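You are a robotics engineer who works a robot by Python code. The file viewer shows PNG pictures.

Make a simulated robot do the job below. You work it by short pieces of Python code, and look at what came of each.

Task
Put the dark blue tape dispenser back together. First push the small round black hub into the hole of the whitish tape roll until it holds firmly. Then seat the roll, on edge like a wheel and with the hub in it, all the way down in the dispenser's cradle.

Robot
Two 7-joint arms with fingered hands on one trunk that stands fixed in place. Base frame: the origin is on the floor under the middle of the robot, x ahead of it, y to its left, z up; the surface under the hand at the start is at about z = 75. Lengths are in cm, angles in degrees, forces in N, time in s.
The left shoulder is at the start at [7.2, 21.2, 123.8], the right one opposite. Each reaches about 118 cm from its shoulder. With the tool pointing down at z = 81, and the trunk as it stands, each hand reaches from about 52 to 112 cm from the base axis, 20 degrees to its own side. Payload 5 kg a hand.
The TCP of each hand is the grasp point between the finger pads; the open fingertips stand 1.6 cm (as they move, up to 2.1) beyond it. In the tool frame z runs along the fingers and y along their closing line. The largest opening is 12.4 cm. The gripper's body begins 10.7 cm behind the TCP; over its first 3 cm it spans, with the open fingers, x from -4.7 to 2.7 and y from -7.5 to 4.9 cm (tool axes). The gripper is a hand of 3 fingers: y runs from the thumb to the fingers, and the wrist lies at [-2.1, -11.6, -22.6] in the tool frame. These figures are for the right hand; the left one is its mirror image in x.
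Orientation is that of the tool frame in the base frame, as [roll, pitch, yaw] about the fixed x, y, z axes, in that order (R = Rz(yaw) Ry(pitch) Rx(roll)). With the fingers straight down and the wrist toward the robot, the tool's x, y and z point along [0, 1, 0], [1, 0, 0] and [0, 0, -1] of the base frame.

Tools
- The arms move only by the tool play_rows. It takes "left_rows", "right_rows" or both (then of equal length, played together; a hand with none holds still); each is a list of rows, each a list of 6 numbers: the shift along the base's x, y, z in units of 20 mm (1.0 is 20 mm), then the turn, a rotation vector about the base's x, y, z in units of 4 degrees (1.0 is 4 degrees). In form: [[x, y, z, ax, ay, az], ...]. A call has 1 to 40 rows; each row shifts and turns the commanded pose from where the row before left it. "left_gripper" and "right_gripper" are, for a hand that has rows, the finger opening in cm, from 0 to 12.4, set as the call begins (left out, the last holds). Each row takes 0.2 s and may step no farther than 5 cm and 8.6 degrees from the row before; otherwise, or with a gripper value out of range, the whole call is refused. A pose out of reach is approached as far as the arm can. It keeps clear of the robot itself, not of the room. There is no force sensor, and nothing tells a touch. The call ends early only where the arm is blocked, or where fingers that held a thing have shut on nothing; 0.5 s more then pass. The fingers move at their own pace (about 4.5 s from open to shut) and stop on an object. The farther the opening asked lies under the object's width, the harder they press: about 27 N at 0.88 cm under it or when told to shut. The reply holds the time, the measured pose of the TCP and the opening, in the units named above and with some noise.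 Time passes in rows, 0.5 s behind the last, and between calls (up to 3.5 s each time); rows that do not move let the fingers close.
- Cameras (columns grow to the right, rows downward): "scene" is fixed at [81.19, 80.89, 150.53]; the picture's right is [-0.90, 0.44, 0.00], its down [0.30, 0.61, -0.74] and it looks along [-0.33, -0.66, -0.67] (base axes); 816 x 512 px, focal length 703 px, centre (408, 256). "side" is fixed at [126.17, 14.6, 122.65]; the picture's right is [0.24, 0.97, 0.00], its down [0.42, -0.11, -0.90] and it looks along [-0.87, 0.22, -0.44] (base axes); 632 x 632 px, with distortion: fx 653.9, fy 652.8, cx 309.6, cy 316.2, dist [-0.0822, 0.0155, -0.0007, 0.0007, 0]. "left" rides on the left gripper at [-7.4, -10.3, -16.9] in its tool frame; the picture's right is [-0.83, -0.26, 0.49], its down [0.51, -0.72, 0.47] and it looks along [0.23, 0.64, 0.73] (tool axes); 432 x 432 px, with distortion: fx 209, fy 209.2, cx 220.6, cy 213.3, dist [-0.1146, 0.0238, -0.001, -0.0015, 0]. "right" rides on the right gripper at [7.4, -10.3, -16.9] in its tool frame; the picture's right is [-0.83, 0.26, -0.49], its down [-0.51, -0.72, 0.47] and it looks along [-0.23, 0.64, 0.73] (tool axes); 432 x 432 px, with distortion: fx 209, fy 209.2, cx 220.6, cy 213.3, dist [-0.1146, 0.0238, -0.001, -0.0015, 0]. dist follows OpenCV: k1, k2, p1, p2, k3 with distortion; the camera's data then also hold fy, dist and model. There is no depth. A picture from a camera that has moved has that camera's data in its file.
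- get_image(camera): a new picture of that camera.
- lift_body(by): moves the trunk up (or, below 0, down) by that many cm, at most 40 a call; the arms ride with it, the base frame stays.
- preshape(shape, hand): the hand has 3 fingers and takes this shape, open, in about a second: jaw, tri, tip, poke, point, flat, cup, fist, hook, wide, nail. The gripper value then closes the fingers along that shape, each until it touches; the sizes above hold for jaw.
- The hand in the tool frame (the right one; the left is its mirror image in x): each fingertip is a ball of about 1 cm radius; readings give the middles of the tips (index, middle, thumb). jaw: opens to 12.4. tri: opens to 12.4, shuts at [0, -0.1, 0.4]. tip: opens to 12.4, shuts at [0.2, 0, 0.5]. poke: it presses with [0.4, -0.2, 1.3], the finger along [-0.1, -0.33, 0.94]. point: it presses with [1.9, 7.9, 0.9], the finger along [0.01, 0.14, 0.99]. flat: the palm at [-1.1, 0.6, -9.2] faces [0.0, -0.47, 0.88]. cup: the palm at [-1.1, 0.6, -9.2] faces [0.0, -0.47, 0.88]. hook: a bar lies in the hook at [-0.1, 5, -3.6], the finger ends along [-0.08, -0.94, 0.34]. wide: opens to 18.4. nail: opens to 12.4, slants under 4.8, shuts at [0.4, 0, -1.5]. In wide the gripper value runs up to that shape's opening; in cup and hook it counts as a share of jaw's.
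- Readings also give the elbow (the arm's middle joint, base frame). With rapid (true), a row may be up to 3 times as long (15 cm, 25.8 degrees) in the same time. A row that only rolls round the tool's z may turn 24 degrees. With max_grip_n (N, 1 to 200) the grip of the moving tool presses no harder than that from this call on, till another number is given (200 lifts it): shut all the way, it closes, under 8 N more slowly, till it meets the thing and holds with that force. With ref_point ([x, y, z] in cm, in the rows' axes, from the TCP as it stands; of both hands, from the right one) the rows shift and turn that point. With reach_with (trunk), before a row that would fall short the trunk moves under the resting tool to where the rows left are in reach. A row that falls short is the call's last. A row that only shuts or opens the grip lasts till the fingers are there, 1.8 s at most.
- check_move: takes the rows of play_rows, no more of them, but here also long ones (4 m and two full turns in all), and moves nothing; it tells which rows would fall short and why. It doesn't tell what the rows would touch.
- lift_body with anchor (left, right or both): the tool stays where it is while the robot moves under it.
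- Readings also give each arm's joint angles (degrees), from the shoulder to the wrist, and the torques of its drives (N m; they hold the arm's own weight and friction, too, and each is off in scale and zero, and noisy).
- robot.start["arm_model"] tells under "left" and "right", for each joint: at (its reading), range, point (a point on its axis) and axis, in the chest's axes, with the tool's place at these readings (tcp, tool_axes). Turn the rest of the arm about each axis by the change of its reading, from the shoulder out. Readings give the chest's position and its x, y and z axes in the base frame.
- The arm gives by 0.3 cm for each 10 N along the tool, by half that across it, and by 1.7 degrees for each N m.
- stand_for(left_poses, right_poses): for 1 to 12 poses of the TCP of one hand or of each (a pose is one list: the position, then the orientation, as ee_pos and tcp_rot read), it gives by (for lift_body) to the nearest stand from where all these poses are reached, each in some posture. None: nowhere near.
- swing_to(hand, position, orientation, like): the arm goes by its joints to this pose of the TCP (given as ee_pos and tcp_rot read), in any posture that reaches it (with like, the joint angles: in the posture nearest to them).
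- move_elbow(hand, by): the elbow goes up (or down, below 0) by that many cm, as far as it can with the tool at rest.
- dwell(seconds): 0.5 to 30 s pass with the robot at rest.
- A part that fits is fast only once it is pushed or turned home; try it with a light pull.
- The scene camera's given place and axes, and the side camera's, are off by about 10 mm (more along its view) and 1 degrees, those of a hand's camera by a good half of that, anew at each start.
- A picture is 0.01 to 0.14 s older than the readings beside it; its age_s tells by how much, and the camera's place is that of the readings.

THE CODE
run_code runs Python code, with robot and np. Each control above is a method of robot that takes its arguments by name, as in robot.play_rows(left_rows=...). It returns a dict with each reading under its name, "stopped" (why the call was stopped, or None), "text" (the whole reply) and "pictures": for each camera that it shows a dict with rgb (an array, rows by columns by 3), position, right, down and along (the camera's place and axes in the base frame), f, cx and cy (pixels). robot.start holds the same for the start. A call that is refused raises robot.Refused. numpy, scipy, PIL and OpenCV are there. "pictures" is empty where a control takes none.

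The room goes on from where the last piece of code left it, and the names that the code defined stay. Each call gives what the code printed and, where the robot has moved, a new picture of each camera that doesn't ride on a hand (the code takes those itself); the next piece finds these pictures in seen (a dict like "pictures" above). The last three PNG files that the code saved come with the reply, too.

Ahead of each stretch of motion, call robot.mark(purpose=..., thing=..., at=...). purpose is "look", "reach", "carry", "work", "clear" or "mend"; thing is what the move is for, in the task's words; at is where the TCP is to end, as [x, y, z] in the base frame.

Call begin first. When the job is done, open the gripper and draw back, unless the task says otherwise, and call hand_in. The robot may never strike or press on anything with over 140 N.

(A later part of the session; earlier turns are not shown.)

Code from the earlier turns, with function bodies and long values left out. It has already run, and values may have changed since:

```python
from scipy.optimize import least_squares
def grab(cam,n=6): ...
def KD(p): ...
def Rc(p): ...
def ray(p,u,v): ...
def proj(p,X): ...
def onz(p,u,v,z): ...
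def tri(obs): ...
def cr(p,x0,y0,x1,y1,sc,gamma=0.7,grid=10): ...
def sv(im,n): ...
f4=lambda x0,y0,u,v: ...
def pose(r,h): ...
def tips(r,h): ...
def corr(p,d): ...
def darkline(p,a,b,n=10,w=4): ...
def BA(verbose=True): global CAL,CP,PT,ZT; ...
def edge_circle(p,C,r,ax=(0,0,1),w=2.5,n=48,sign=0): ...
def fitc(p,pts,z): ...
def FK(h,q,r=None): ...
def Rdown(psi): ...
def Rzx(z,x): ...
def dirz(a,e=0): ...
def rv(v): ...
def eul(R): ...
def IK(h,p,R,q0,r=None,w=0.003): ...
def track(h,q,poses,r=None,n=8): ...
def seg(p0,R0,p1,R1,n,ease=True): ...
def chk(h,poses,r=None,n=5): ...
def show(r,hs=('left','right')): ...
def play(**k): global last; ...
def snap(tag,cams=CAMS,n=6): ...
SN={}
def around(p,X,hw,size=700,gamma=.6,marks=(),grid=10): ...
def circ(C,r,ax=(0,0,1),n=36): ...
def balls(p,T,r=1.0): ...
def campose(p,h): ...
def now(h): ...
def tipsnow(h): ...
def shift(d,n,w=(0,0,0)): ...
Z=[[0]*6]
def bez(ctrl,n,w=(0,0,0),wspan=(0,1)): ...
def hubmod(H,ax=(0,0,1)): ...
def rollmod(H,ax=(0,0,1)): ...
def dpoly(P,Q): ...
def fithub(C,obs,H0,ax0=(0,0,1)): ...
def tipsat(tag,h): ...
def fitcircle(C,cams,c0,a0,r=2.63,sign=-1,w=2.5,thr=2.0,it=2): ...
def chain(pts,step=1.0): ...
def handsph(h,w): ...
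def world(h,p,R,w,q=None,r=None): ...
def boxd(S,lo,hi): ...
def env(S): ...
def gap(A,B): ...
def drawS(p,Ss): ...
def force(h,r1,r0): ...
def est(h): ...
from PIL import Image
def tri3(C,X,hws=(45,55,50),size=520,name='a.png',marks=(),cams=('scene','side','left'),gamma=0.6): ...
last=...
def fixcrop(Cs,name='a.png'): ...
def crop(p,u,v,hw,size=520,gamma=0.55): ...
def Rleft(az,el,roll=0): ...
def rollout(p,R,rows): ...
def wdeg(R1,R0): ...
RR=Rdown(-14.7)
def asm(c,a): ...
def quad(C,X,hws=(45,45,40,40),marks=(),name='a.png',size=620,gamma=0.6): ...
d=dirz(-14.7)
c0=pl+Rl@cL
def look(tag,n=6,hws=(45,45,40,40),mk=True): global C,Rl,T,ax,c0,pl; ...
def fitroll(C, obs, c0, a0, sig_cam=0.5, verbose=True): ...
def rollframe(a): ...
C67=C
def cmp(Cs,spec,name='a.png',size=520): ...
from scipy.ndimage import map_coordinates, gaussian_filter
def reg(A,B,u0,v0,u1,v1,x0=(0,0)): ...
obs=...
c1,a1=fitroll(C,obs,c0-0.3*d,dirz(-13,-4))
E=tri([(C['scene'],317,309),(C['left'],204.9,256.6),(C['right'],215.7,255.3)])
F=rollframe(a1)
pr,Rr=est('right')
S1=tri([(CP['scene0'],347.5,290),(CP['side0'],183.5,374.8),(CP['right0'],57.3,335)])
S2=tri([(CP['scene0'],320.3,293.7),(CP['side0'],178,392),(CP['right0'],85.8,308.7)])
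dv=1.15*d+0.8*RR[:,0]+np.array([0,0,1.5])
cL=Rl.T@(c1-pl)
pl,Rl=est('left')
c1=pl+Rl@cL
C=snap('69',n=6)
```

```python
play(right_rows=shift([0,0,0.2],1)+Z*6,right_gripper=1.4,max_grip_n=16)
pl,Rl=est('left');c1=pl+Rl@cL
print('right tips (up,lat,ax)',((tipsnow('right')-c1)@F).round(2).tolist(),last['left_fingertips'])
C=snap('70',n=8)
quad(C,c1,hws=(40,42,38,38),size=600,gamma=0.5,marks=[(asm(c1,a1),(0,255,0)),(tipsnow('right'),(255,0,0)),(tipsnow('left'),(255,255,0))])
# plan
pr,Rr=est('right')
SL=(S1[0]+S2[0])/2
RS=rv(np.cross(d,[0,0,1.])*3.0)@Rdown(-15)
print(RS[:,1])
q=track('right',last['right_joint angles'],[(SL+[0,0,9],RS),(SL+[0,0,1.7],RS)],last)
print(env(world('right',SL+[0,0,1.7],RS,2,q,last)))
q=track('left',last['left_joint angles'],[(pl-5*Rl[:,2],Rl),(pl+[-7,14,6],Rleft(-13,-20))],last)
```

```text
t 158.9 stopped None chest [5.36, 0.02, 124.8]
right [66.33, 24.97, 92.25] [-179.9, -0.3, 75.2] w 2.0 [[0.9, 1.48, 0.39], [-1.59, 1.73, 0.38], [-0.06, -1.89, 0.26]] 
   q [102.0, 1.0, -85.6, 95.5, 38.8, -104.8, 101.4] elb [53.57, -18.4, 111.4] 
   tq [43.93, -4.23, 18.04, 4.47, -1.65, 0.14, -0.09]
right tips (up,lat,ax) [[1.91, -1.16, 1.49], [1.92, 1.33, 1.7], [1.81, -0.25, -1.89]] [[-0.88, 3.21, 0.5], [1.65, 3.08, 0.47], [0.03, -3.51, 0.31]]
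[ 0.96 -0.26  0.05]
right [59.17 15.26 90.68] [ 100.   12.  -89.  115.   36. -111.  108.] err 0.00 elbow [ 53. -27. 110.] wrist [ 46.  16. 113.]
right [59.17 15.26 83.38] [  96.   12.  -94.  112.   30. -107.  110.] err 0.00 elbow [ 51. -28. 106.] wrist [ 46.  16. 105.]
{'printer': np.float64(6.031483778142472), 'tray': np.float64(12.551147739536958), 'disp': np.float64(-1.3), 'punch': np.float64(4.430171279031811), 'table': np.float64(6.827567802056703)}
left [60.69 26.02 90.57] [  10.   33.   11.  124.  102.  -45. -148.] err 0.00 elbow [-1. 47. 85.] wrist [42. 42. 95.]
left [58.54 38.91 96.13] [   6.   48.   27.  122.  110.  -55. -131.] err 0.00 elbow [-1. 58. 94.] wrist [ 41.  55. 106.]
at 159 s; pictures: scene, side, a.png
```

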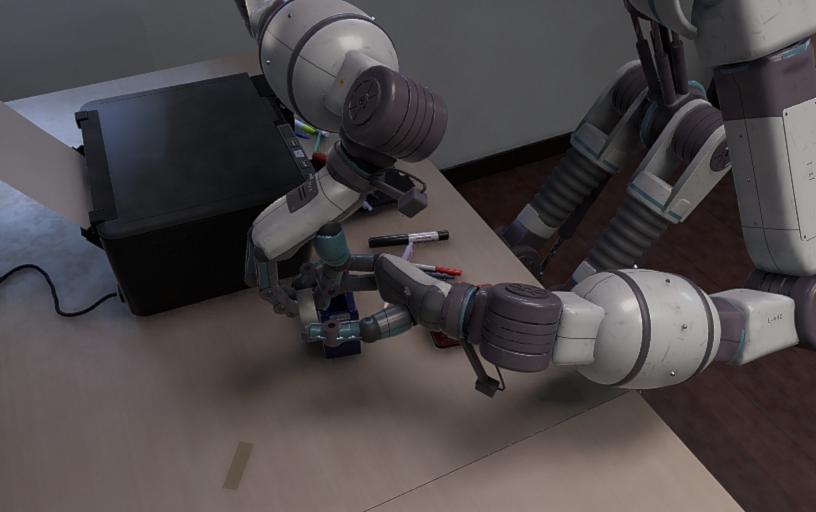

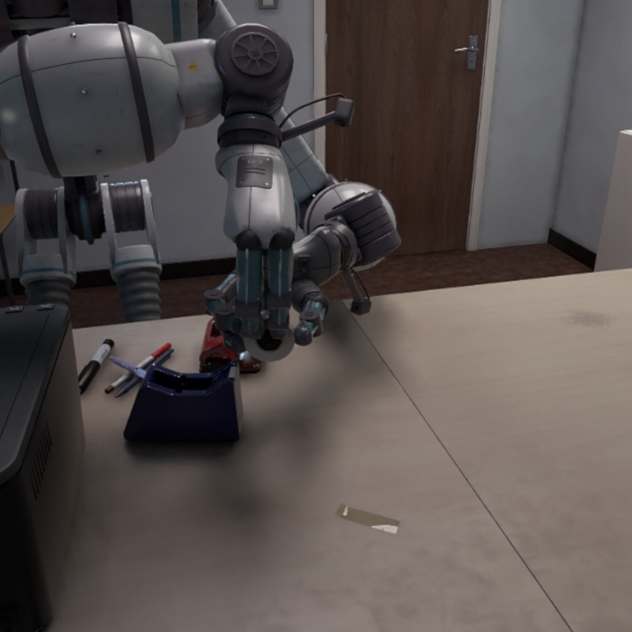

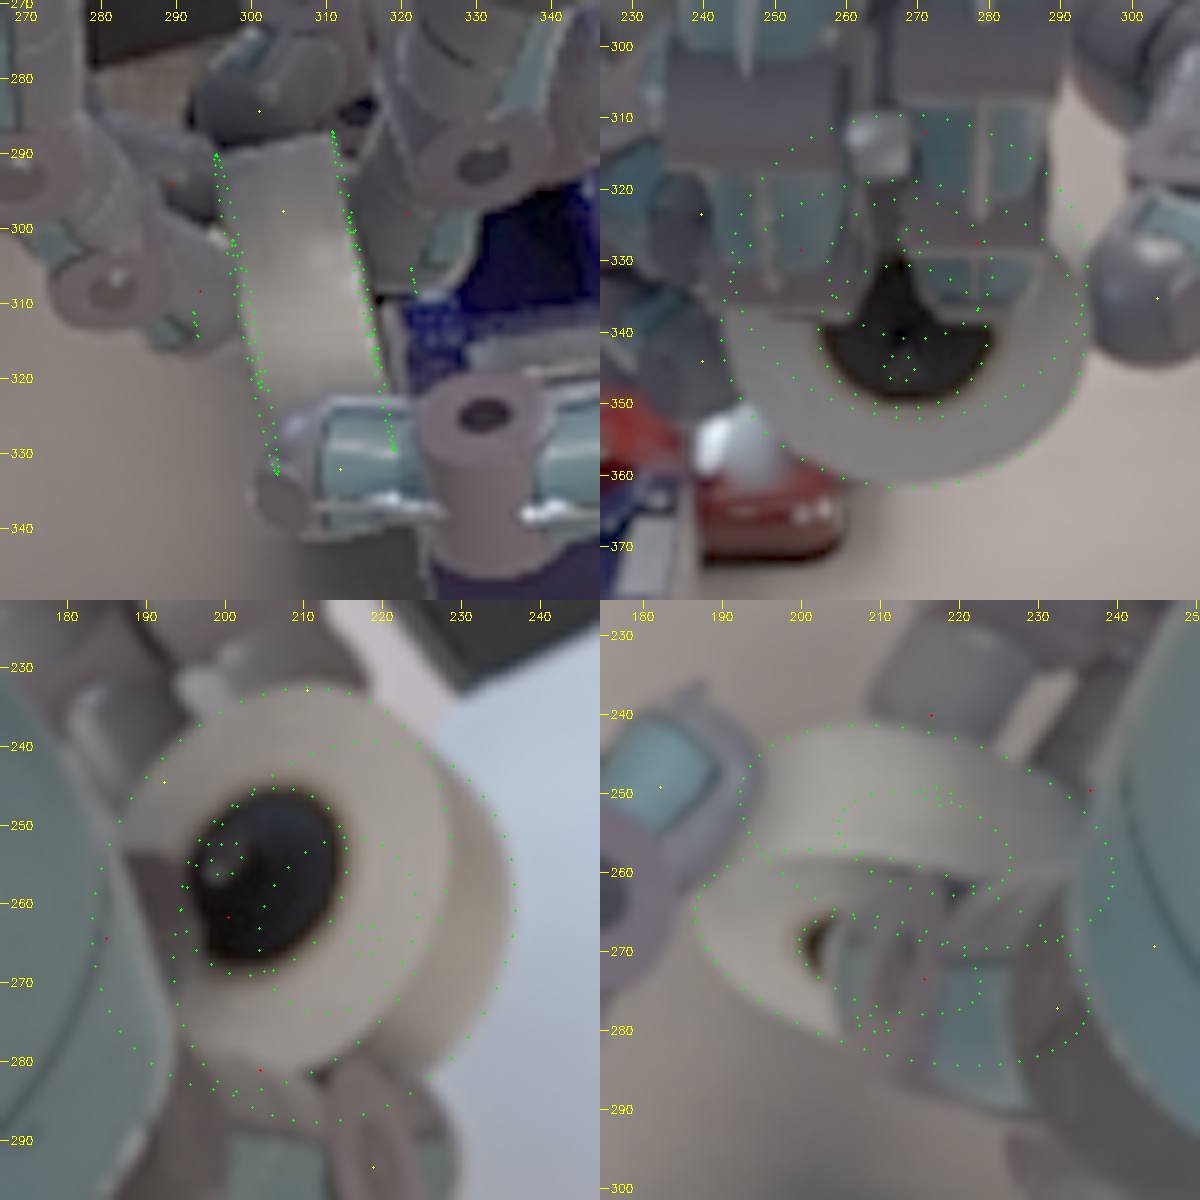

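```python
C70=C
pLend=pl+np.array([-6.5,12,2.5])
robot.mark(purpose='clear',thing='tape roll with hub',at=[float(x) for x in pLend])
play(left_rows=Z*1,left_gripper=5.1)
C=snap('71',n=8)
print(last['right_fingertips'],last['right_gripper_width'])
cmp([C70,C],[('scene',303,310,34),('side',268,335,36),('right',212,258,32)])
```

```text
t 160.1 stopped None chest [5.35, 0.02, 124.8]
left [65.62, 24.85, 90.14] [178.6, -84.9, -11.4] w 5.06 [[-0.91, 3.58, 0.4], [1.6, 3.53, 0.44], [0.01, -3.82, 0.38]] 
   q [17.5, 32.5, 6.1, 118.7, 99.6, -44.2, -146.8] elb [3.78, 47.36, 83.84] 
   tq [18.67, 28.14, 11.08, 15.41, 0.33, 1.33, 0.2]
[[0.86, 1.47, 0.39], [-1.59, 1.73, 0.38], [-0.06, -1.89, 0.26]] 1.73
at 160 s; pictures: scene, side, a.png
```

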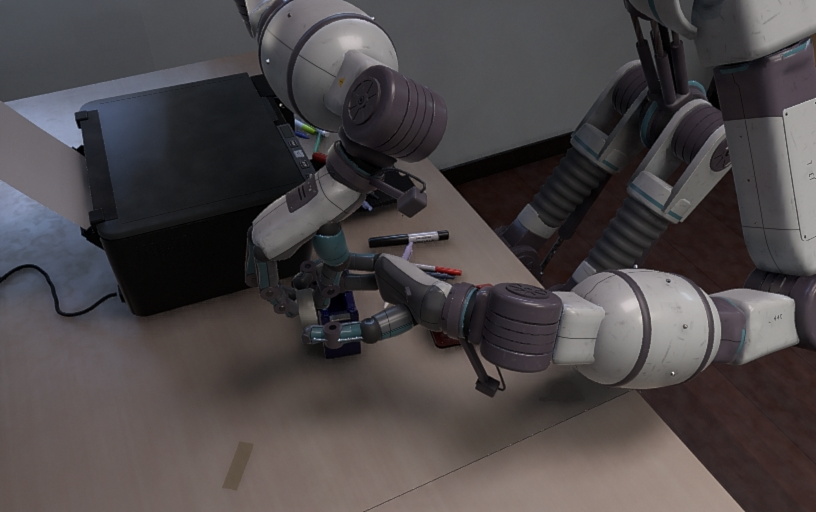

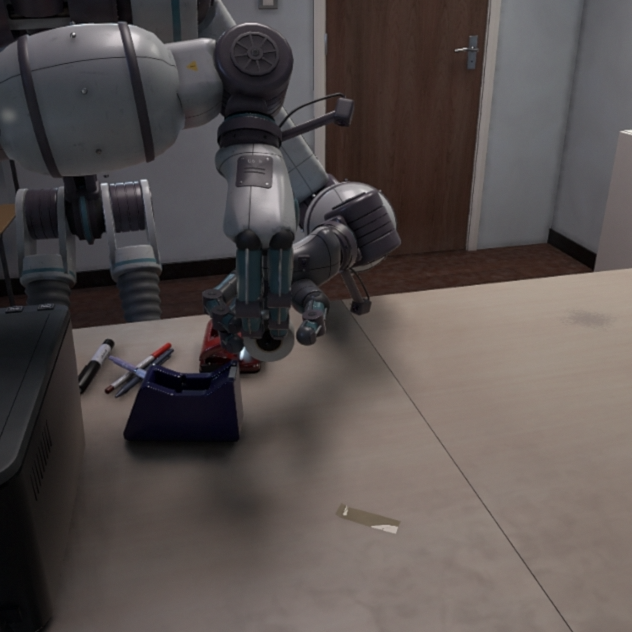

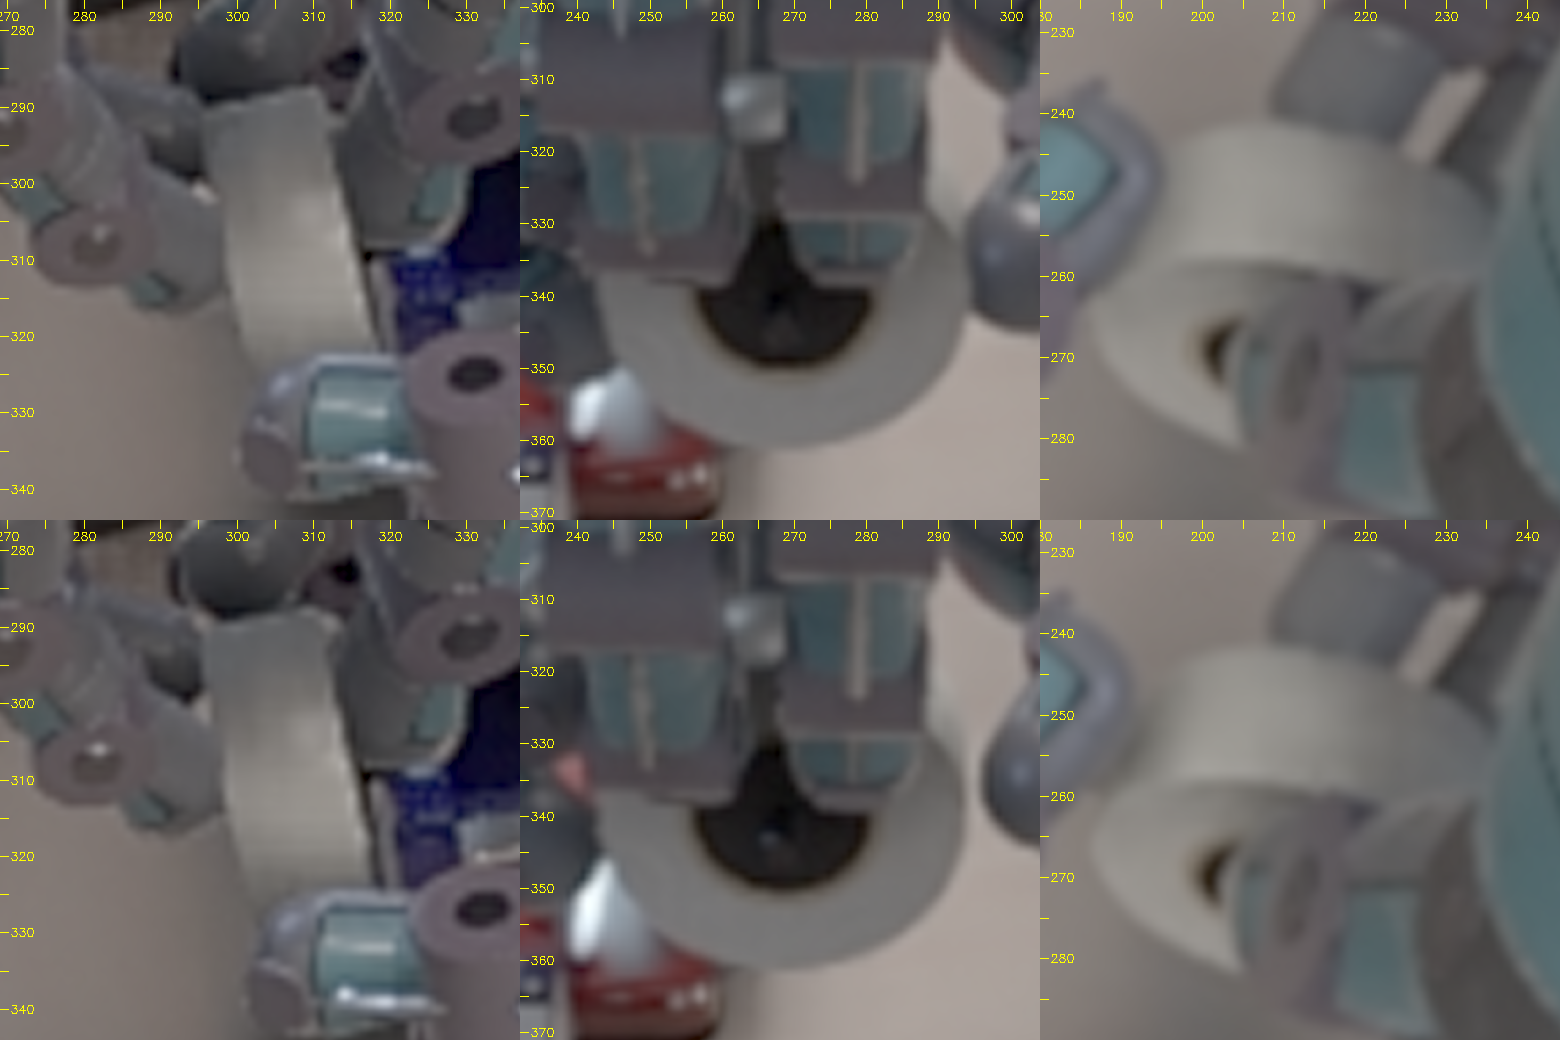

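```python
pl,Rl=est('left');pr,Rr=est('right')
cR=Rr.T@(c1-pr);aR=Rr.T@a1;print(cR,aR)
RS=rv(np.cross(d,[0,0,1.])*3.0)@Rdown(-15.3)
hov=np.array([SL[0],SL[1],86.6])-RS@cR
zl=Rl[:,2]
dLe=np.array([-6.0,15,3.0])
rowsL=Z*1+bez([[0,0,0],-6*zl+[0,0,-.5],-8.5*zl+[0,0,-.7],-7.5*zl+[0,3,0],dLe],14,wdeg(Rleft(-13,-14),Rl))+Z*8
dR=hov-pr
rowsR=Z*11+bez([[0,0,0],[dR[0]*.3,dR[1]*.6,0],[dR[0],dR[1],-0.5],dR],12,wdeg(RS,Rr))
qL=np.array(last['left_joint angles']); qR=np.array(last['right_joint angles']);gm=9
for i,((a,A),(b,B)) in enumerate(zip(rollout(pl,Rl,rowsL),rollout(pr,Rr,rowsR))):
    qL,e1=IK('left',a,A,qL,last);qR,e2=IK('right',b,B,qR,last)
    SA=world('left',a,A,min(7.5,5.1+0.5*(i+1)),qL,last);SB=world('right',b,B,1.8,qR,last)
    SRl=np.c_[circ(b+B@cR,1.8,B@aR,16),np.full(16,1.0)]
    g=gap(SA,SB);gm=min(gm,g)
    print(i,a.round(1),b.round(1),'gap %.1f roll %.1f'%(g,gap(SA,SRl)),'envL %.1f envR %.1f roll %.1f'%(min(env(SA).values()),min(env(SB).values()),env(SRl)['disp']),'err %.2f %.2f'%(e1,e2))
t=robot.check_move(left_rows=rowsL,right_rows=rowsR)['text'];print(t)
```

```text
[-0.34 -0.28  2.22] [0.01 1.   0.07]
0 [65.5 24.9 90.1] [66.3 25.  92.3] gap 1.1 roll 0.1 envL 4.0 envR 8.0 roll 4.6 err 0.00 0.00
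1 [64.7 25.1 90.1] [66.3 25.  92.3] gap 1.8 roll 0.4 envL 4.0 envR 8.0 roll 4.6 err 0.00 0.00
2 [63.6 25.3 90.1] [66.3 25.  92.3] gap 2.4 roll 1.2 envL 4.1 envR 8.0 roll 4.6 err 0.00 0.00
3 [62.4 25.7 90.1] [66.3 25.  92.3] gap 2.9 roll 2.2 envL 4.1 envR 8.0 roll 4.6 err 0.00 0.00
4 [61.2 26.  90.2] [66.3 25.  92.3] gap 3.4 roll 3.2 envL 4.2 envR 8.0 roll 4.6 err 0.00 0.00
5 [60.1 26.5 90.2] [66.3 25.  92.3] gap 3.7 roll 4.0 envL 4.3 envR 8.0 roll 4.6 err 0.00 0.00
6 [59.3 27.2 90.3] [66.3 25.  92.3] gap 3.9 roll 4.7 envL 4.5 envR 8.0 roll 4.6 err 0.00 0.00
7 [58.7 28.1 90.5] [66.3 25.  92.3] gap 3.8 roll 5.3 envL 4.7 envR 8.0 roll 4.6 err 0.00 0.00
8 [58.5 29.2 90.7] [66.3 25.  92.3] gap 3.6 roll 5.7 envL 5.2 envR 8.0 roll 4.6 err 0.00 0.00
9 [58.4 30.8 91. ] [66.3 25.  92.3] gap 3.4 roll 6.0 envL 6.0 envR 8.0 roll 4.6 err 0.00 0.00
10 [58.5 32.6 91.5] [66.3 25.  92.3] gap 3.4 roll 6.4 envL 6.8 envR 8.0 roll 4.6 err 0.00 0.00
11 [58.8 34.6 91.9] [66.  24.3 92.3] gap 4.1 roll 7.0 envL 7.4 envR 7.7 roll 4.3 err 0.00 0.00
12 [59.1 36.7 92.4] [65.5 23.2 92.3] gap 5.5 roll 8.4 envL 8.3 envR 7.5 roll 4.0 err 0.00 0.00
13 [59.3 38.5 92.8] [64.8 22.  92.3] gap 7.6 roll 10.2 envL 9.3 envR 7.3 roll 3.7 err 0.00 0.00
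14 [59.5 39.9 93.1] [64.  20.6 92.2] gap 9.5 roll 12.0 envL 10.3 envR 7.2 roll 3.5 err 0.00 0.00
15 [59.5 39.9 93.1] [63.  19.3 92. ] gap 10.3 roll 12.8 envL 10.3 envR 7.0 roll 3.4 err 0.00 0.00
16 [59.5 39.9 93.1] [62.1 18.1 91.7] gap 10.9 roll 13.7 envL 10.3 envR 6.7 roll 3.1 err 0.00 0.00
17 [59.5 39.9 93.1] [61.2 17.2 91.3] gap 11.1 roll 14.5 envL 10.3 envR 6.3 roll 2.7 err 0.00 0.00
18 [59.5 39.9 93.1] [60.4 16.4 90.8] gap 11.1 roll 15.2 envL 10.3 envR 5.8 roll 2.2 err 0.00 0.00
19 [59.5 39.9 93.1] [59.9 15.9 90.3] gap 11.0 roll 15.6 envL 10.3 envR 5.2 roll 1.6 err 0.00 0.00
20 [59.5 39.9 93.1] [59.6 15.7 89.7] gap 10.8 roll 16.0 envL 10.3 envR 4.7 roll 1.1 err 0.00 0.00
21 [59.5 39.9 93.1] [59.4 15.6 89.2] gap 10.5 roll 16.2 envL 10.3 envR 4.2 roll 0.6 err 0.00 0.00
22 [59.5 39.9 93.1] [59.4 15.5 88.8] gap 10.2 roll 16.3 envL 10.3 envR 3.8 roll 0.2 err 0.00 0.00
every row is in reach
left fingertips at the last pose, as now bent (base frame): [[59.1, 36.2, 92.1], [59.7, 36.2, 94.5], [60.9, 43.4, 93.0]]
right fingertips at the last pose, as now bent (base frame): [[61.1, 15.9, 88.5], [60.7, 13.5, 88.5], [57.6, 16.0, 88.4]]
at 160 s; pictures: scene, side
```

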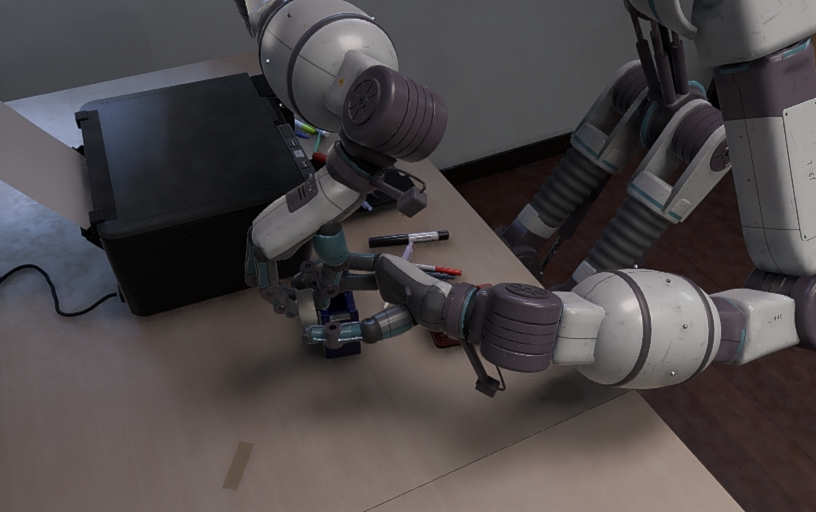

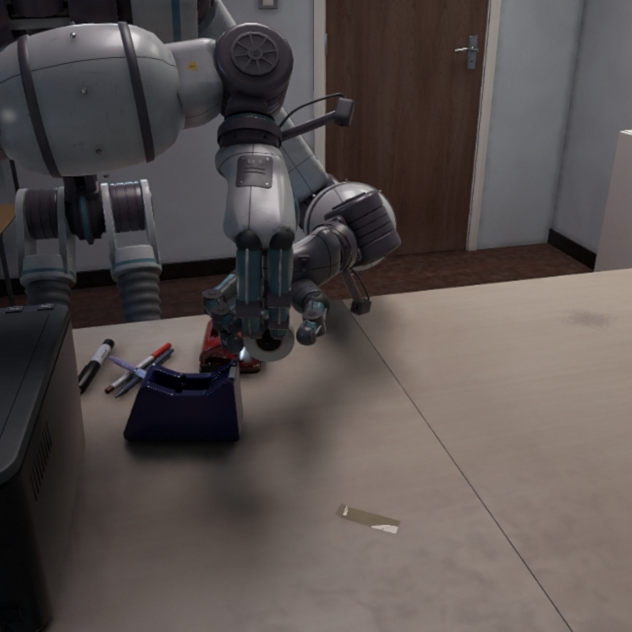

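```python
hov=np.array([SL[0],SL[1],85.8])-RS@cR;dR=hov-pr
rowsR=Z*11+bez([[0,0,0],[dR[0]*.3,dR[1]*.6,0],[dR[0],dR[1],-0.5],dR],12,wdeg(RS,Rr))
robot.mark(purpose='carry',thing='tape roll with hub',at=[float(hov[0]),float(hov[1]),83.2])
play(left_rows=rowsL,right_rows=rowsR,left_gripper=7.5)
C=snap('72',n=10)
pr,Rr=est('right');c1=pr+Rr@cR;a1=Rr@aR;print(c1,a1)
quad(C,c1-[0,0,2.5],hws=(55,65,40,60),size=700,gamma=0.5,marks=[(asm(c1,a1),(0,255,0)),(np.array([S1[0],S2[0]]),(255,0,0))])
```

```text
t 165.8 stopped None chest [5.36, 0.03, 124.78]
left [59.54, 39.75, 93.17] [-178.5, -76.4, -14.5] w 7.29 [[-1.03, 4.72, 0.49], [1.61, 4.72, 0.54], [0.07, -4.82, 0.42]] 
   q [6.6, 42.2, 25.5, 117.6, 112.5, -55.8, -143.5] elb [-1.85, 54.49, 90.51] 
   tq [11.58, 39.06, 15.04, 11.42, 0.54, 1.08, 0.12]
right [59.64, 15.53, 87.93] [177.3, 0.1, 75.0] w 1.53 [[0.82, 1.48, 0.5], [-1.68, 1.63, 0.37], [-0.04, -1.98, 0.29]] 
   q [104.3, 11.1, -95.9, 113.4, 39.3, -105.8, 114.1] elb [53.66, -26.78, 112.58] 
   tq [40.69, -3.98, 17.28, 5.01, -1.12, -0.04, -0.05]
[59.3  15.28 85.79] [ 0.97 -0.25 -0.02]
at 166 s; pictures: scene, side, a.png
```

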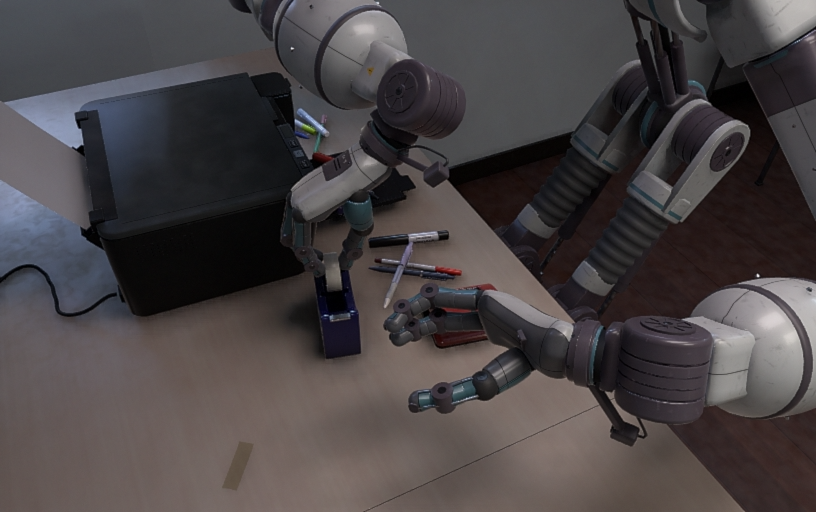

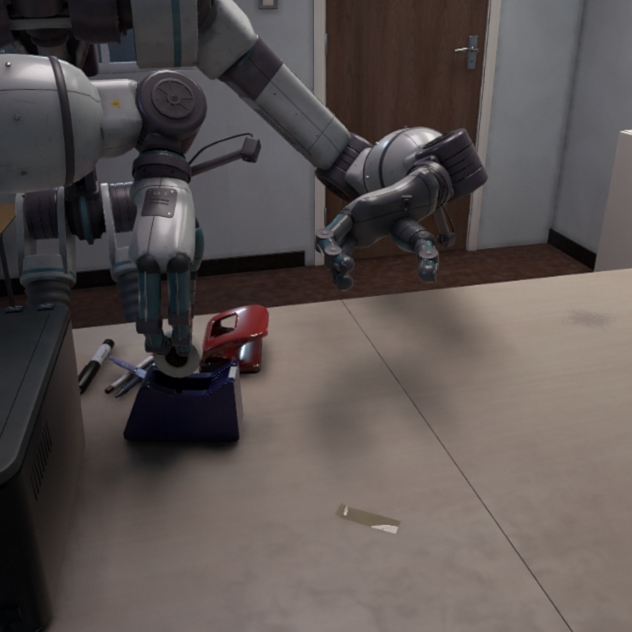

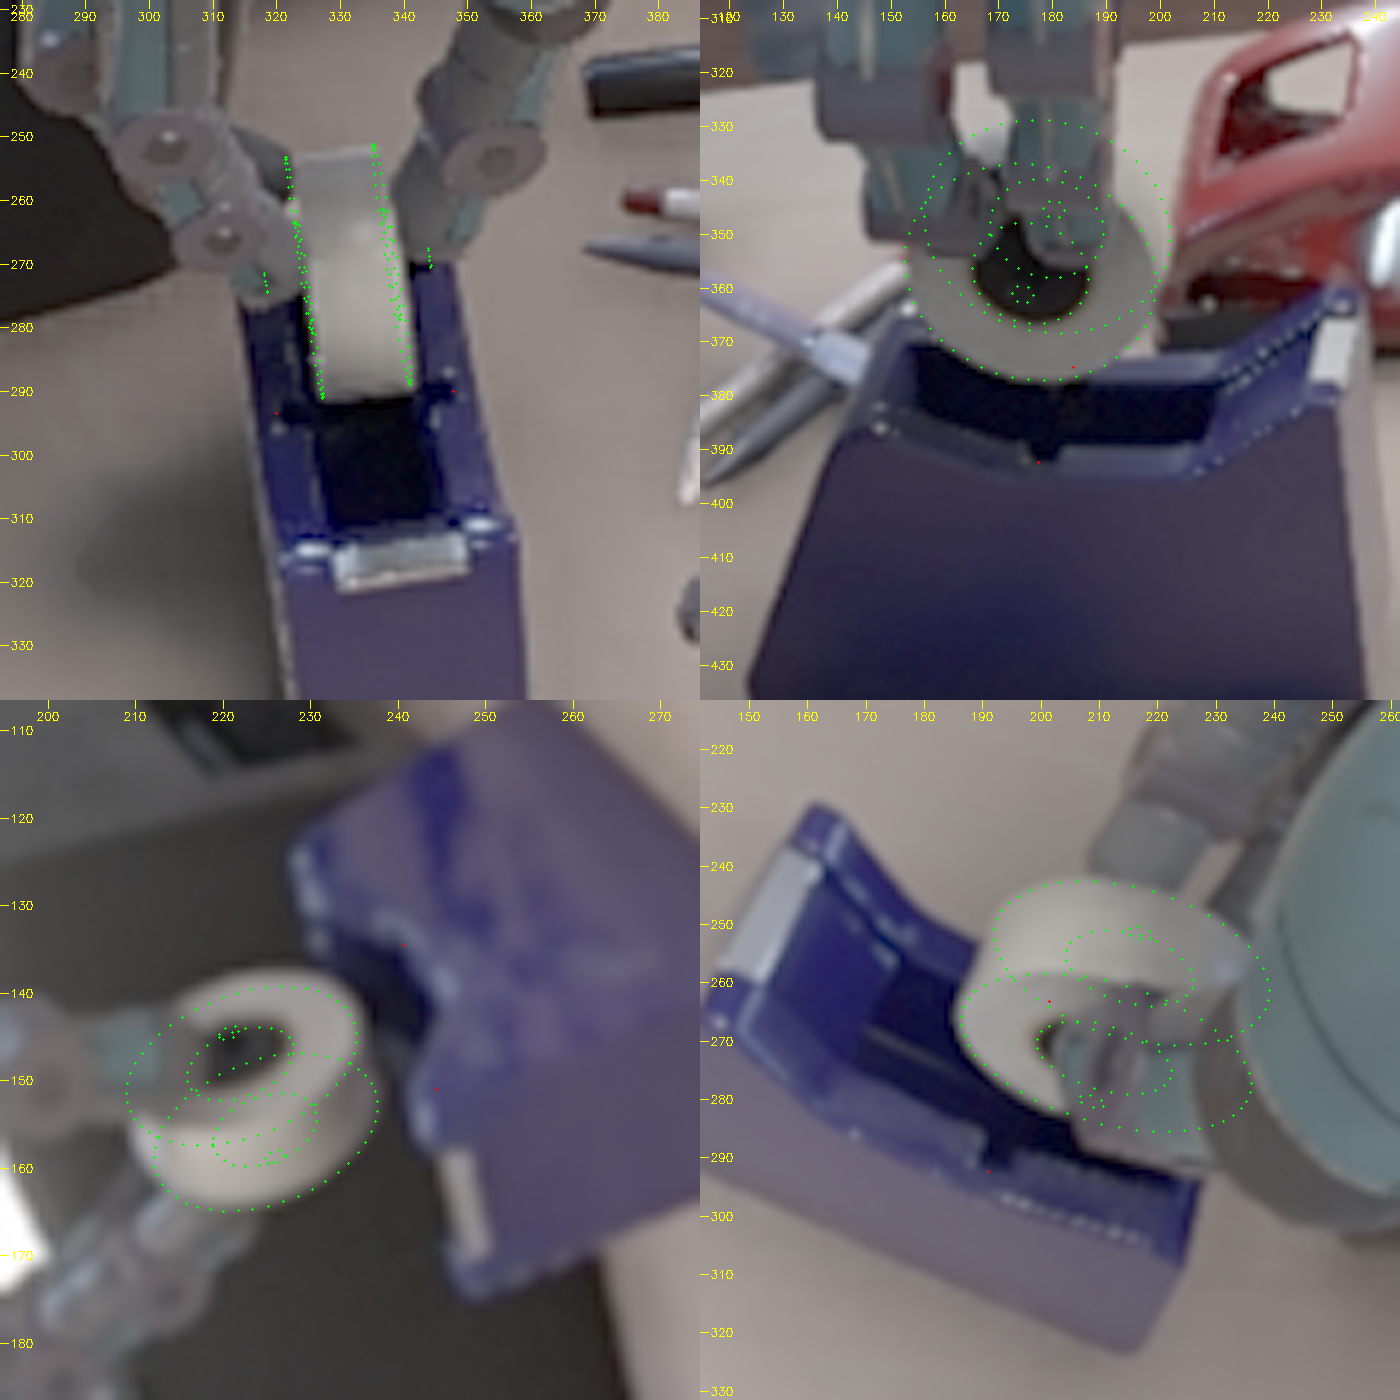

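```python
def edge_row(p,v,u0,u1,sign,ch=0):
    g=p['rgb'][...,ch].astype(float);us=np.arange(u0,u1,.05)
    pr=np.gradient(np.mean([map_coordinates(g,[np.full_like(us,v+dv),us+0.12*dv],order=3) for dv in(-1,0,1)],0))*sign
    return us[np.argmax(pr)]
sc=C['scene']
Lf=[(edge_row(sc,v,321,330,1),v) for v in (277,280,283,286,289)]+[(edge_row(sc,v,319,326,1),v) for v in (255,257)]
Rt=[(edge_row(sc,v,336,345,-1),v) for v in (272,275,278,281,284,287)]+[(edge_row(sc,v,334,339,1),v) for v in (253,255)]
print(np.round(Lf,2).tolist(),np.round(Rt,2).tolist())
pts,st=edge_circle(C['side'],c1+a1*.95,2.63,a1,2.0,72,-1);sel=(pts[:,1]>367)&(st>8);P1=pts[sel]
pts,st=edge_circle(C['side'],c1+a1*.95,1.27,a1,2.0,48,1);sel=(pts[:,1]>356)&(st>8);P2=pts[sel]
print(len(P1),len(P2))
obs=[('scene',.95,2.63,Lf),('scene',-.95,2.63,Rt[:6]),('side',.95,2.63,P1),('side',.95,1.27,P2)]
c2,a2=fitroll(C,obs,c1,a1,sig_cam=0.01)
ims=[crop(C['scene'],333,285,40,760,0.45),crop(C['side'],179,370,36,760,0.45)]
Image.fromarray(np.hstack(ims)).save('a.png')
Image.fromarray(crop(C['right'],195,272,48,1000,0.5)).save('b.png')
```

```text
[[325.35, 277.0], [325.85, 280.0], [326.15, 283.0], [326.2, 286.0], [326.45, 289.0], [322.55, 255.0], [322.55, 257.0]] [[339.8, 272.0], [340.35, 275.0], [340.65, 278.0], [340.85, 281.0], [341.45, 284.0], [341.6, 287.0], [334.0, 253.0], [336.45, 255.0]]
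24 26
roll [59.21 15.31 85.74] az -15.1 el -0.0 {'scene': [0.0, 0.0], 'side': [-0.0, 0.0]} rms 1.15
at 166 s; pictures: a.png, b.png
```

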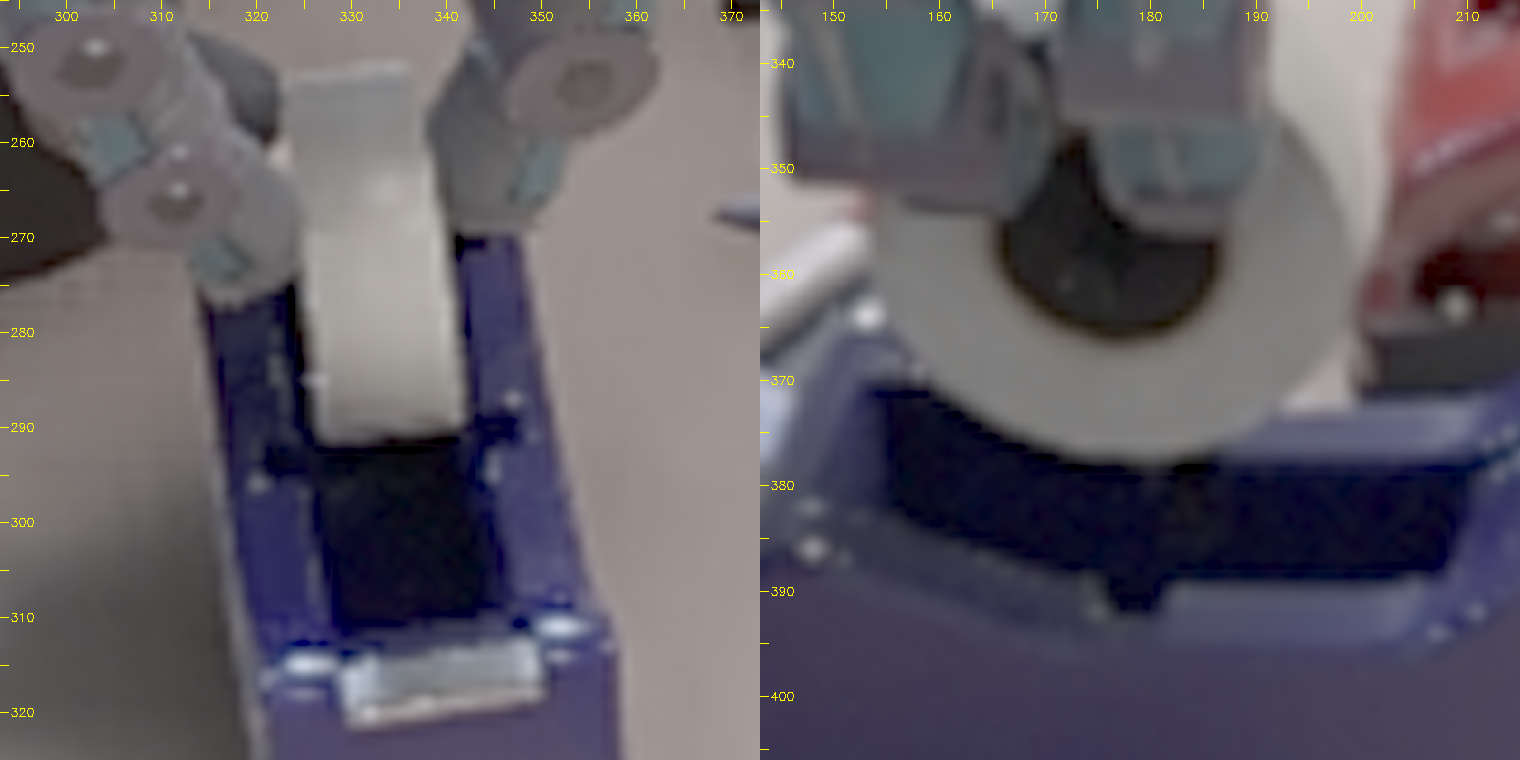

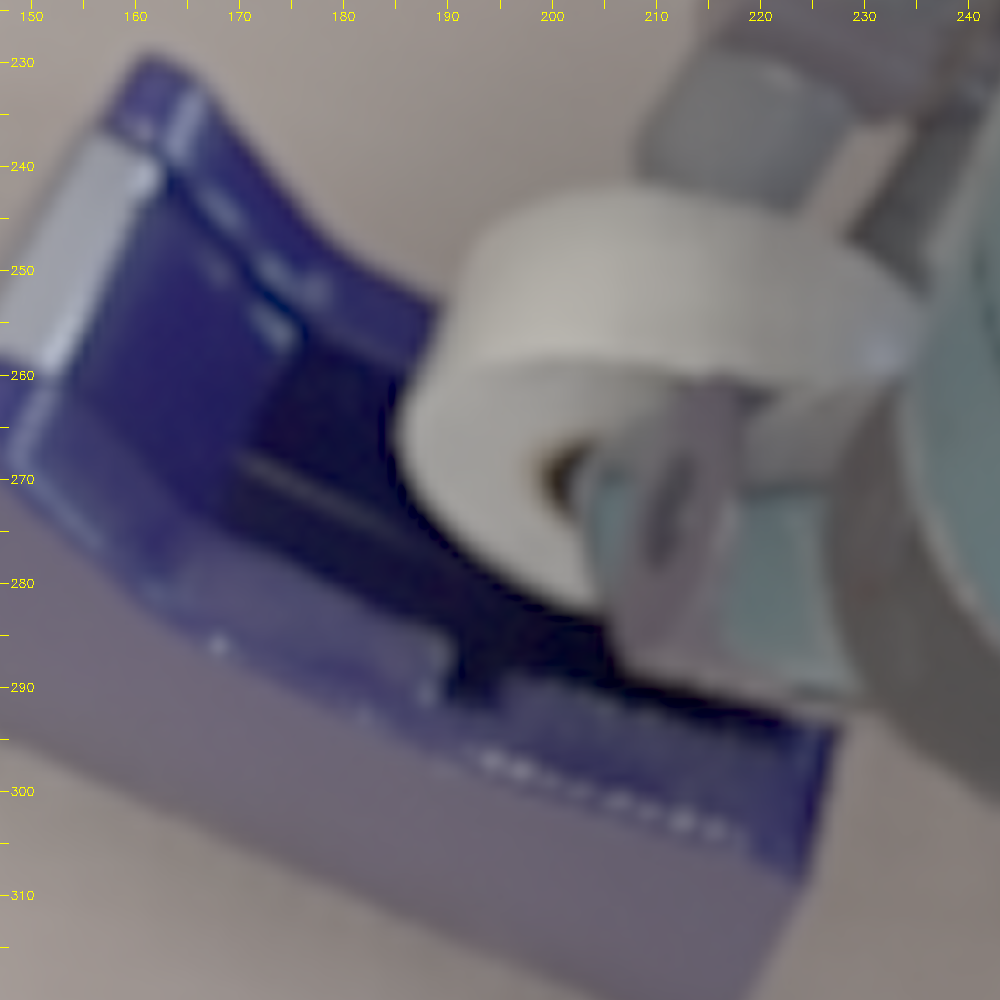

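```python
r_hov=last
play(right_rows=seg(np.zeros(3),np.eye(3),np.array([-0.04,-0.01,-3.35]),np.eye(3),7))
C=snap('73',n=10)
def measure(cg,ag):
    sc=C['scene']
    for _ in range(2):
        pts,st=edge_circle(C['side'],cg+ag*.95,2.63,ag,2.0,72,-1);cc=proj(C['side'],(cg+ag*.95)[None])[0]
        sel=(pts[:,1]>max(cc[1]-1,379))&(pts[:,1]<np.where(pts[:,0]<170,382.5,387))&(st>8);P1=pts[sel]
        pts,st=edge_circle(C['side'],cg+ag*.95,1.27,ag,2.0,48,1);sel=(pts[:,1]>cc[1]-1)&(pts[:,1]<386)&(st>8);P2=pts[sel]
        v0=proj(sc,cg[None])[0][1]
        Lf=[(edge_row(sc,v,322,332,1),v) for v in v0+np.array([6,8,10,12])]
        Rt=[(edge_row(sc,v,337,347,-1),v) for v in v0+np.array([2,4,6,8,10])]
        obs=[('scene',.95,2.63,Lf),('scene',-.95,2.63,Rt)]+[('side',.95,r,P) for r,P in((2.63,P1),(1.27,P2)) if len(P)]
        print(len(P1),len(P2),np.round(Lf,1).tolist(),np.round(Rt,1).tolist())
        return fitroll(C,obs,cg,ag,sig_cam=0.01)
prn,Rr=est('right');cg=c2+prn-pr;print(cg)
measure(cg,a2)
quad(C,cg,hws=(40,45,30,48),size=700,gamma=0.5,marks=[(asm(cg,a2),(0,255,0)),(np.array([S1[0],S2[0]]),(255,0,0))])
```

```text
t 167.7 stopped None chest [5.38, 0.03, 124.86]
right [59.45, 15.4, 84.66] [177.3, 0.1, 74.9] w 1.51 [[0.82, 1.48, 0.5], [-1.57, 1.65, 0.54], [0.04, -2.0, 0.41]] 
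   q [102.5, 11.0, -98.4, 112.2, 36.8, -103.9, 115.1] elb [52.98, -26.81, 111.24] 
   tq [40.96, -3.9, 17.35, 6.38, -1.26, -0.11, -0.08]
[59.06 15.23 82.42]
3 2 [[328.4, 293.7], [328.9, 295.7], [329.3, 297.7], [329.4, 299.7]] [[342.8, 289.7], [343.0, 291.7], [343.4, 293.7], [343.6, 295.7], [343.7, 297.7]]
roll [59.08 15.55 83.11] az -15.2 el -1.1 {'scene': [0.0, -0.0], 'side': [0.0, 0.0]} rms 0.41
at 168 s; pictures: scene, side, a.png
```

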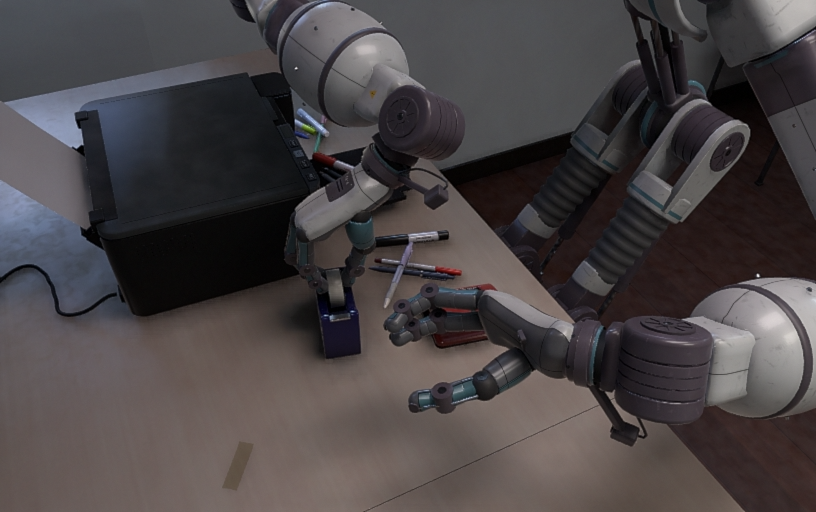

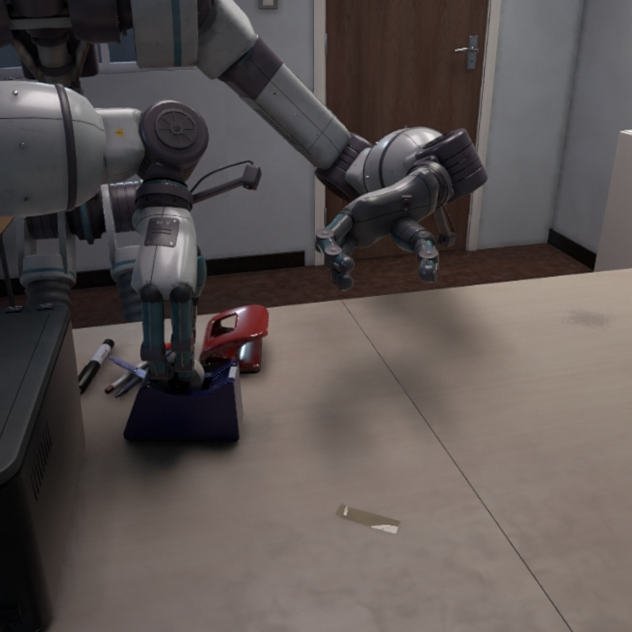

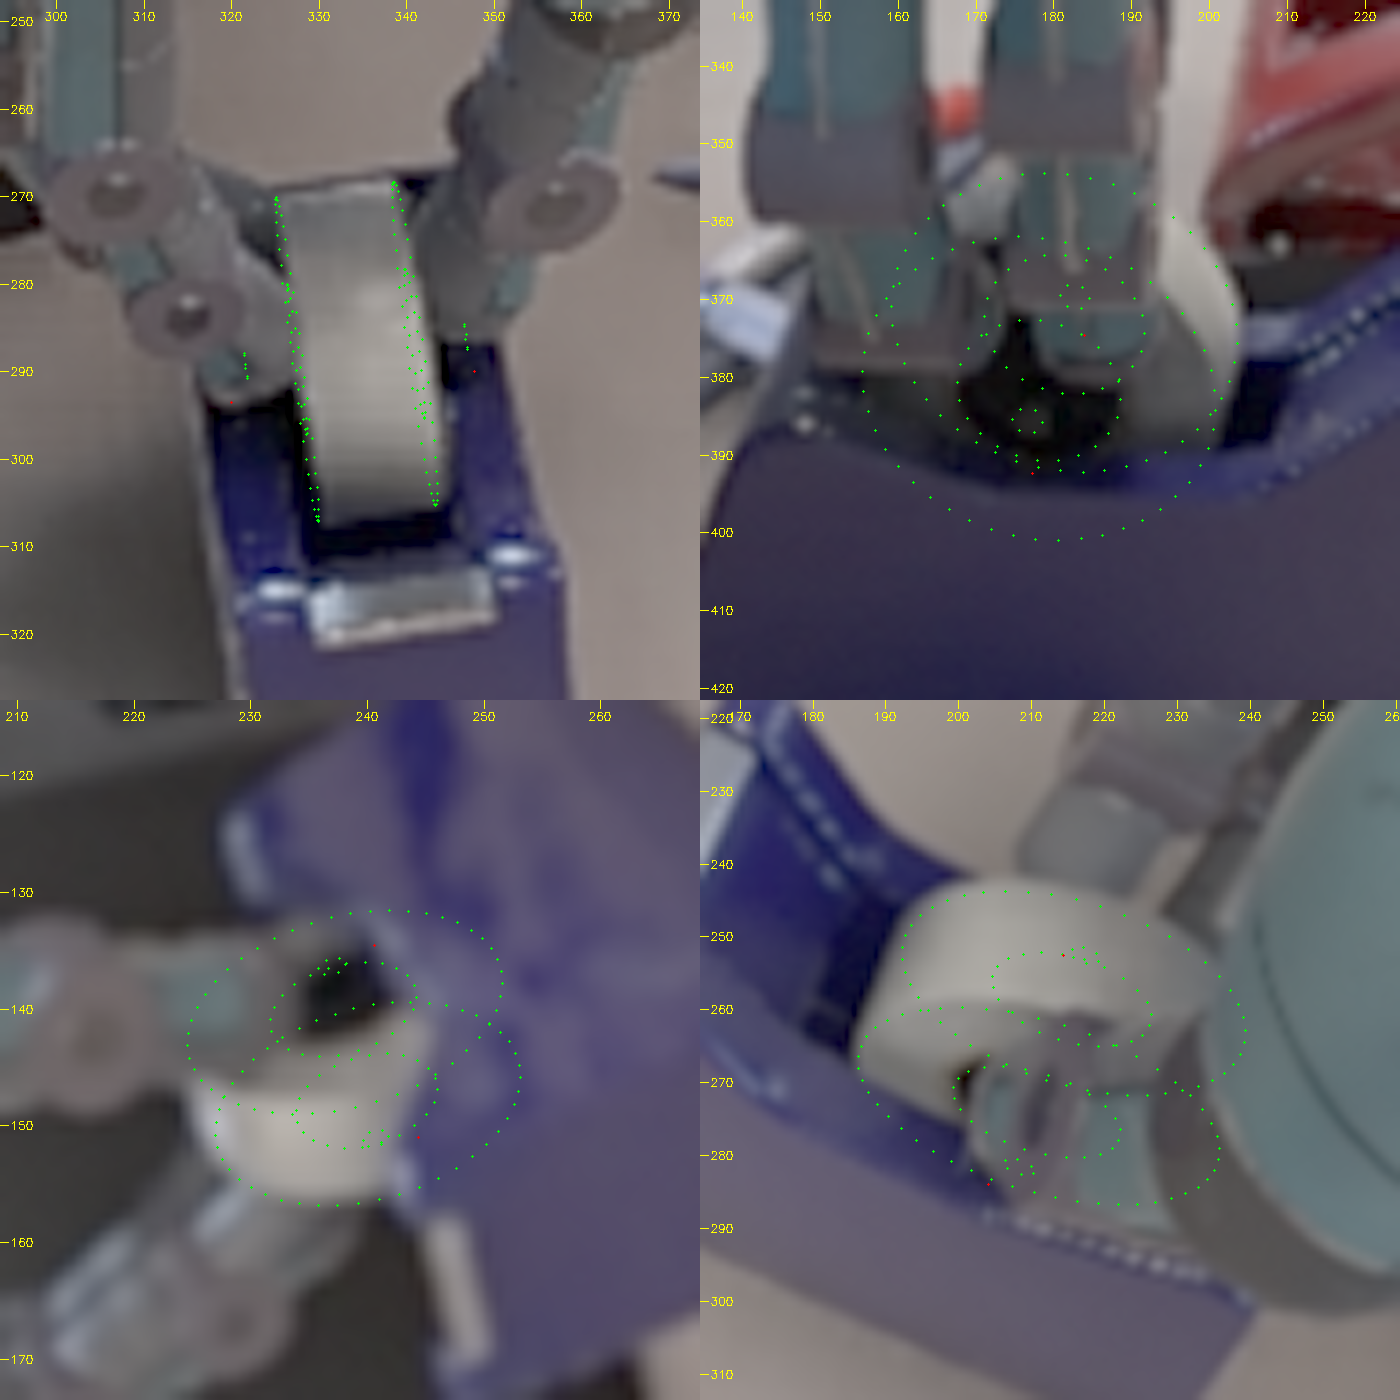

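```python
C72=SN['72'][0]
ds=reg(C72['side'],C['side'],146,325,191,352,(3,24));dc=reg(C72['scene'],C['scene'],297,244,362,268,(3,17))
print(ds,dc)
Xs=c2+a2*2.3+[0,0,2.6];Xc=c2+[0,0,2.3]
f=lambda x:np.r_[(proj(C['side'],(Xs+x)[None])-proj(C['side'],Xs[None]))[0]-ds,(proj(C['scene'],(Xc+x)[None])-proj(C['scene'],Xc[None]))[0]-dc]
so=least_squares(f,[0,0,-3.3]);print(so.x,so.fun,c2+so.x)
dd=dirz(-15.1);ll=np.cross([0,0,1.],dd)
sd=C72['side']
for v in (389.5,390,390.5,391):
    a=edge_row(sd,v,173,178,-1,2);b=edge_row(sd,v,179,184,1,2);P=onz(sd,(a+b)/2,v,81.66);print(v,a,b,'lat',((P-SL)@ll).round(3))
sc=C72['scene']
for v in (299,302,305):
    a=edge_row(sc,v,324,331,-1,2);b=edge_row(sc,v,341,348,1,2);P=onz(sc,(a+b)/2,v,81.66);print(v,a,b,'ax',((P-SL)@dd).round(3))
c3=c2+so.x
print('roll lat %.3f ax %.3f'%((c3-SL)@ll,(c3-SL)@dd))
print(tipsnow('right'))
```

```text
[ 2.63 25.41] [ 2.58 16.89]
[-0.16 -0.04 -3.29] [-0.04 -0.05 -0.01  0.08] [59.04 15.28 82.45]
389.5 175.1500000000005 181.90000000000066 lat 0.225
390 175.35000000000053 181.75000000000063 lat 0.25
390.5 175.50000000000057 181.7000000000006 lat 0.277
391 175.6000000000006 181.6000000000006 lat 0.299
299 325.55000000000035 345.55000000000103 ax 0.961
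302 325.95000000000044 346.3000000000012 ax 0.951
305 326.6000000000006 346.95000000000135 ax 0.932
roll lat -0.020 ax -0.125
[[61.03 15.95 84.29]
 [60.57 13.6  84.26]
 [57.46 16.11 84.21]]
at 168 s; pictures: none, as the robot has not moved
```

```python
for v in (389.5,390,390.5,391):
    a=edge_row(sd,v,173,178,-1,2);b=edge_row(sd,v,179,184,1,2);P=onz(C['side'],(a+b)/2,v,81.66);print(v,'lat',((P-SL)@ll).round(3),'ax',((P-SL)@dd).round(2))
for v in (299,302,305):
    a=edge_row(sc,v,324,331,-1,2);b=edge_row(sc,v,341,348,1,2);P=onz(C['scene'],(a+b)/2,v,81.66);print(v,'ax',((P-SL)@dd).round(3))
```

```text
389.5 lat 0.007 ax 1.31
390 lat 0.031 ax 1.42
390.5 lat 0.059 ax 1.53
391 lat 0.08 ax 1.63
299 ax -0.059
302 ax -0.067
305 ax -0.085
at 168 s; pictures: none, as the robot has not moved
```

```python
r_a=last;C73=C
play(right_rows=shift(0.06*ll+0.07*dd+[0,0,-0.25],1)+shift([0,0,-0.95],5))
C=snap('74',n=10)
ds=reg(C73['side'],C['side'],148,350,193,377,(1,9));dc=reg(C73['scene'],C['scene'],299,261,365,285,(1,6))
Xs=c3+a2*2.3+[0,0,2.6];Xc=c3+[0,0,2.3]
so=least_squares(f,[0,0,-1.2]);c4=c3+so.x;print(so.x,c4,'force',force('right',last,r_a))
print('roll in right cam',reg(C73['right'],C['right'],190,238,232,264),'disp in side',reg(C73['side'],C['side'],120,400,250,445))
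quad(C,c4,hws=(40,45,30,48),size=700,gamma=0.5,marks=[(asm(c4,a2),(0,255,0)),(np.array([S1[0],S2[0]]),(255,0,0))])
```

```text
t 169.5 stopped None chest [5.34, 0.02, 124.87]
right [59.65, 15.55, 83.75] [176.9, 0.1, 74.9] w 1.4 [[0.82, 1.48, 0.5], [-1.69, 1.61, 0.48], [0.08, -1.97, 0.4]] 
   q [101.8, 10.8, -98.9, 111.4, 35.8, -103.4, 115.0] elb [52.9, -26.84, 110.59] 
   tq [37.23, -6.04, 14.58, 6.21, -0.12, 0.01, -0.1]
[ 0.15  0.08 -0.98] [59.2  15.36 81.48] force [2.05 0.22 5.31]
roll in right cam [ 1.09 -0.08] disp in side [ 0.   -0.03]
at 169 s; pictures: scene, side, a.png
```

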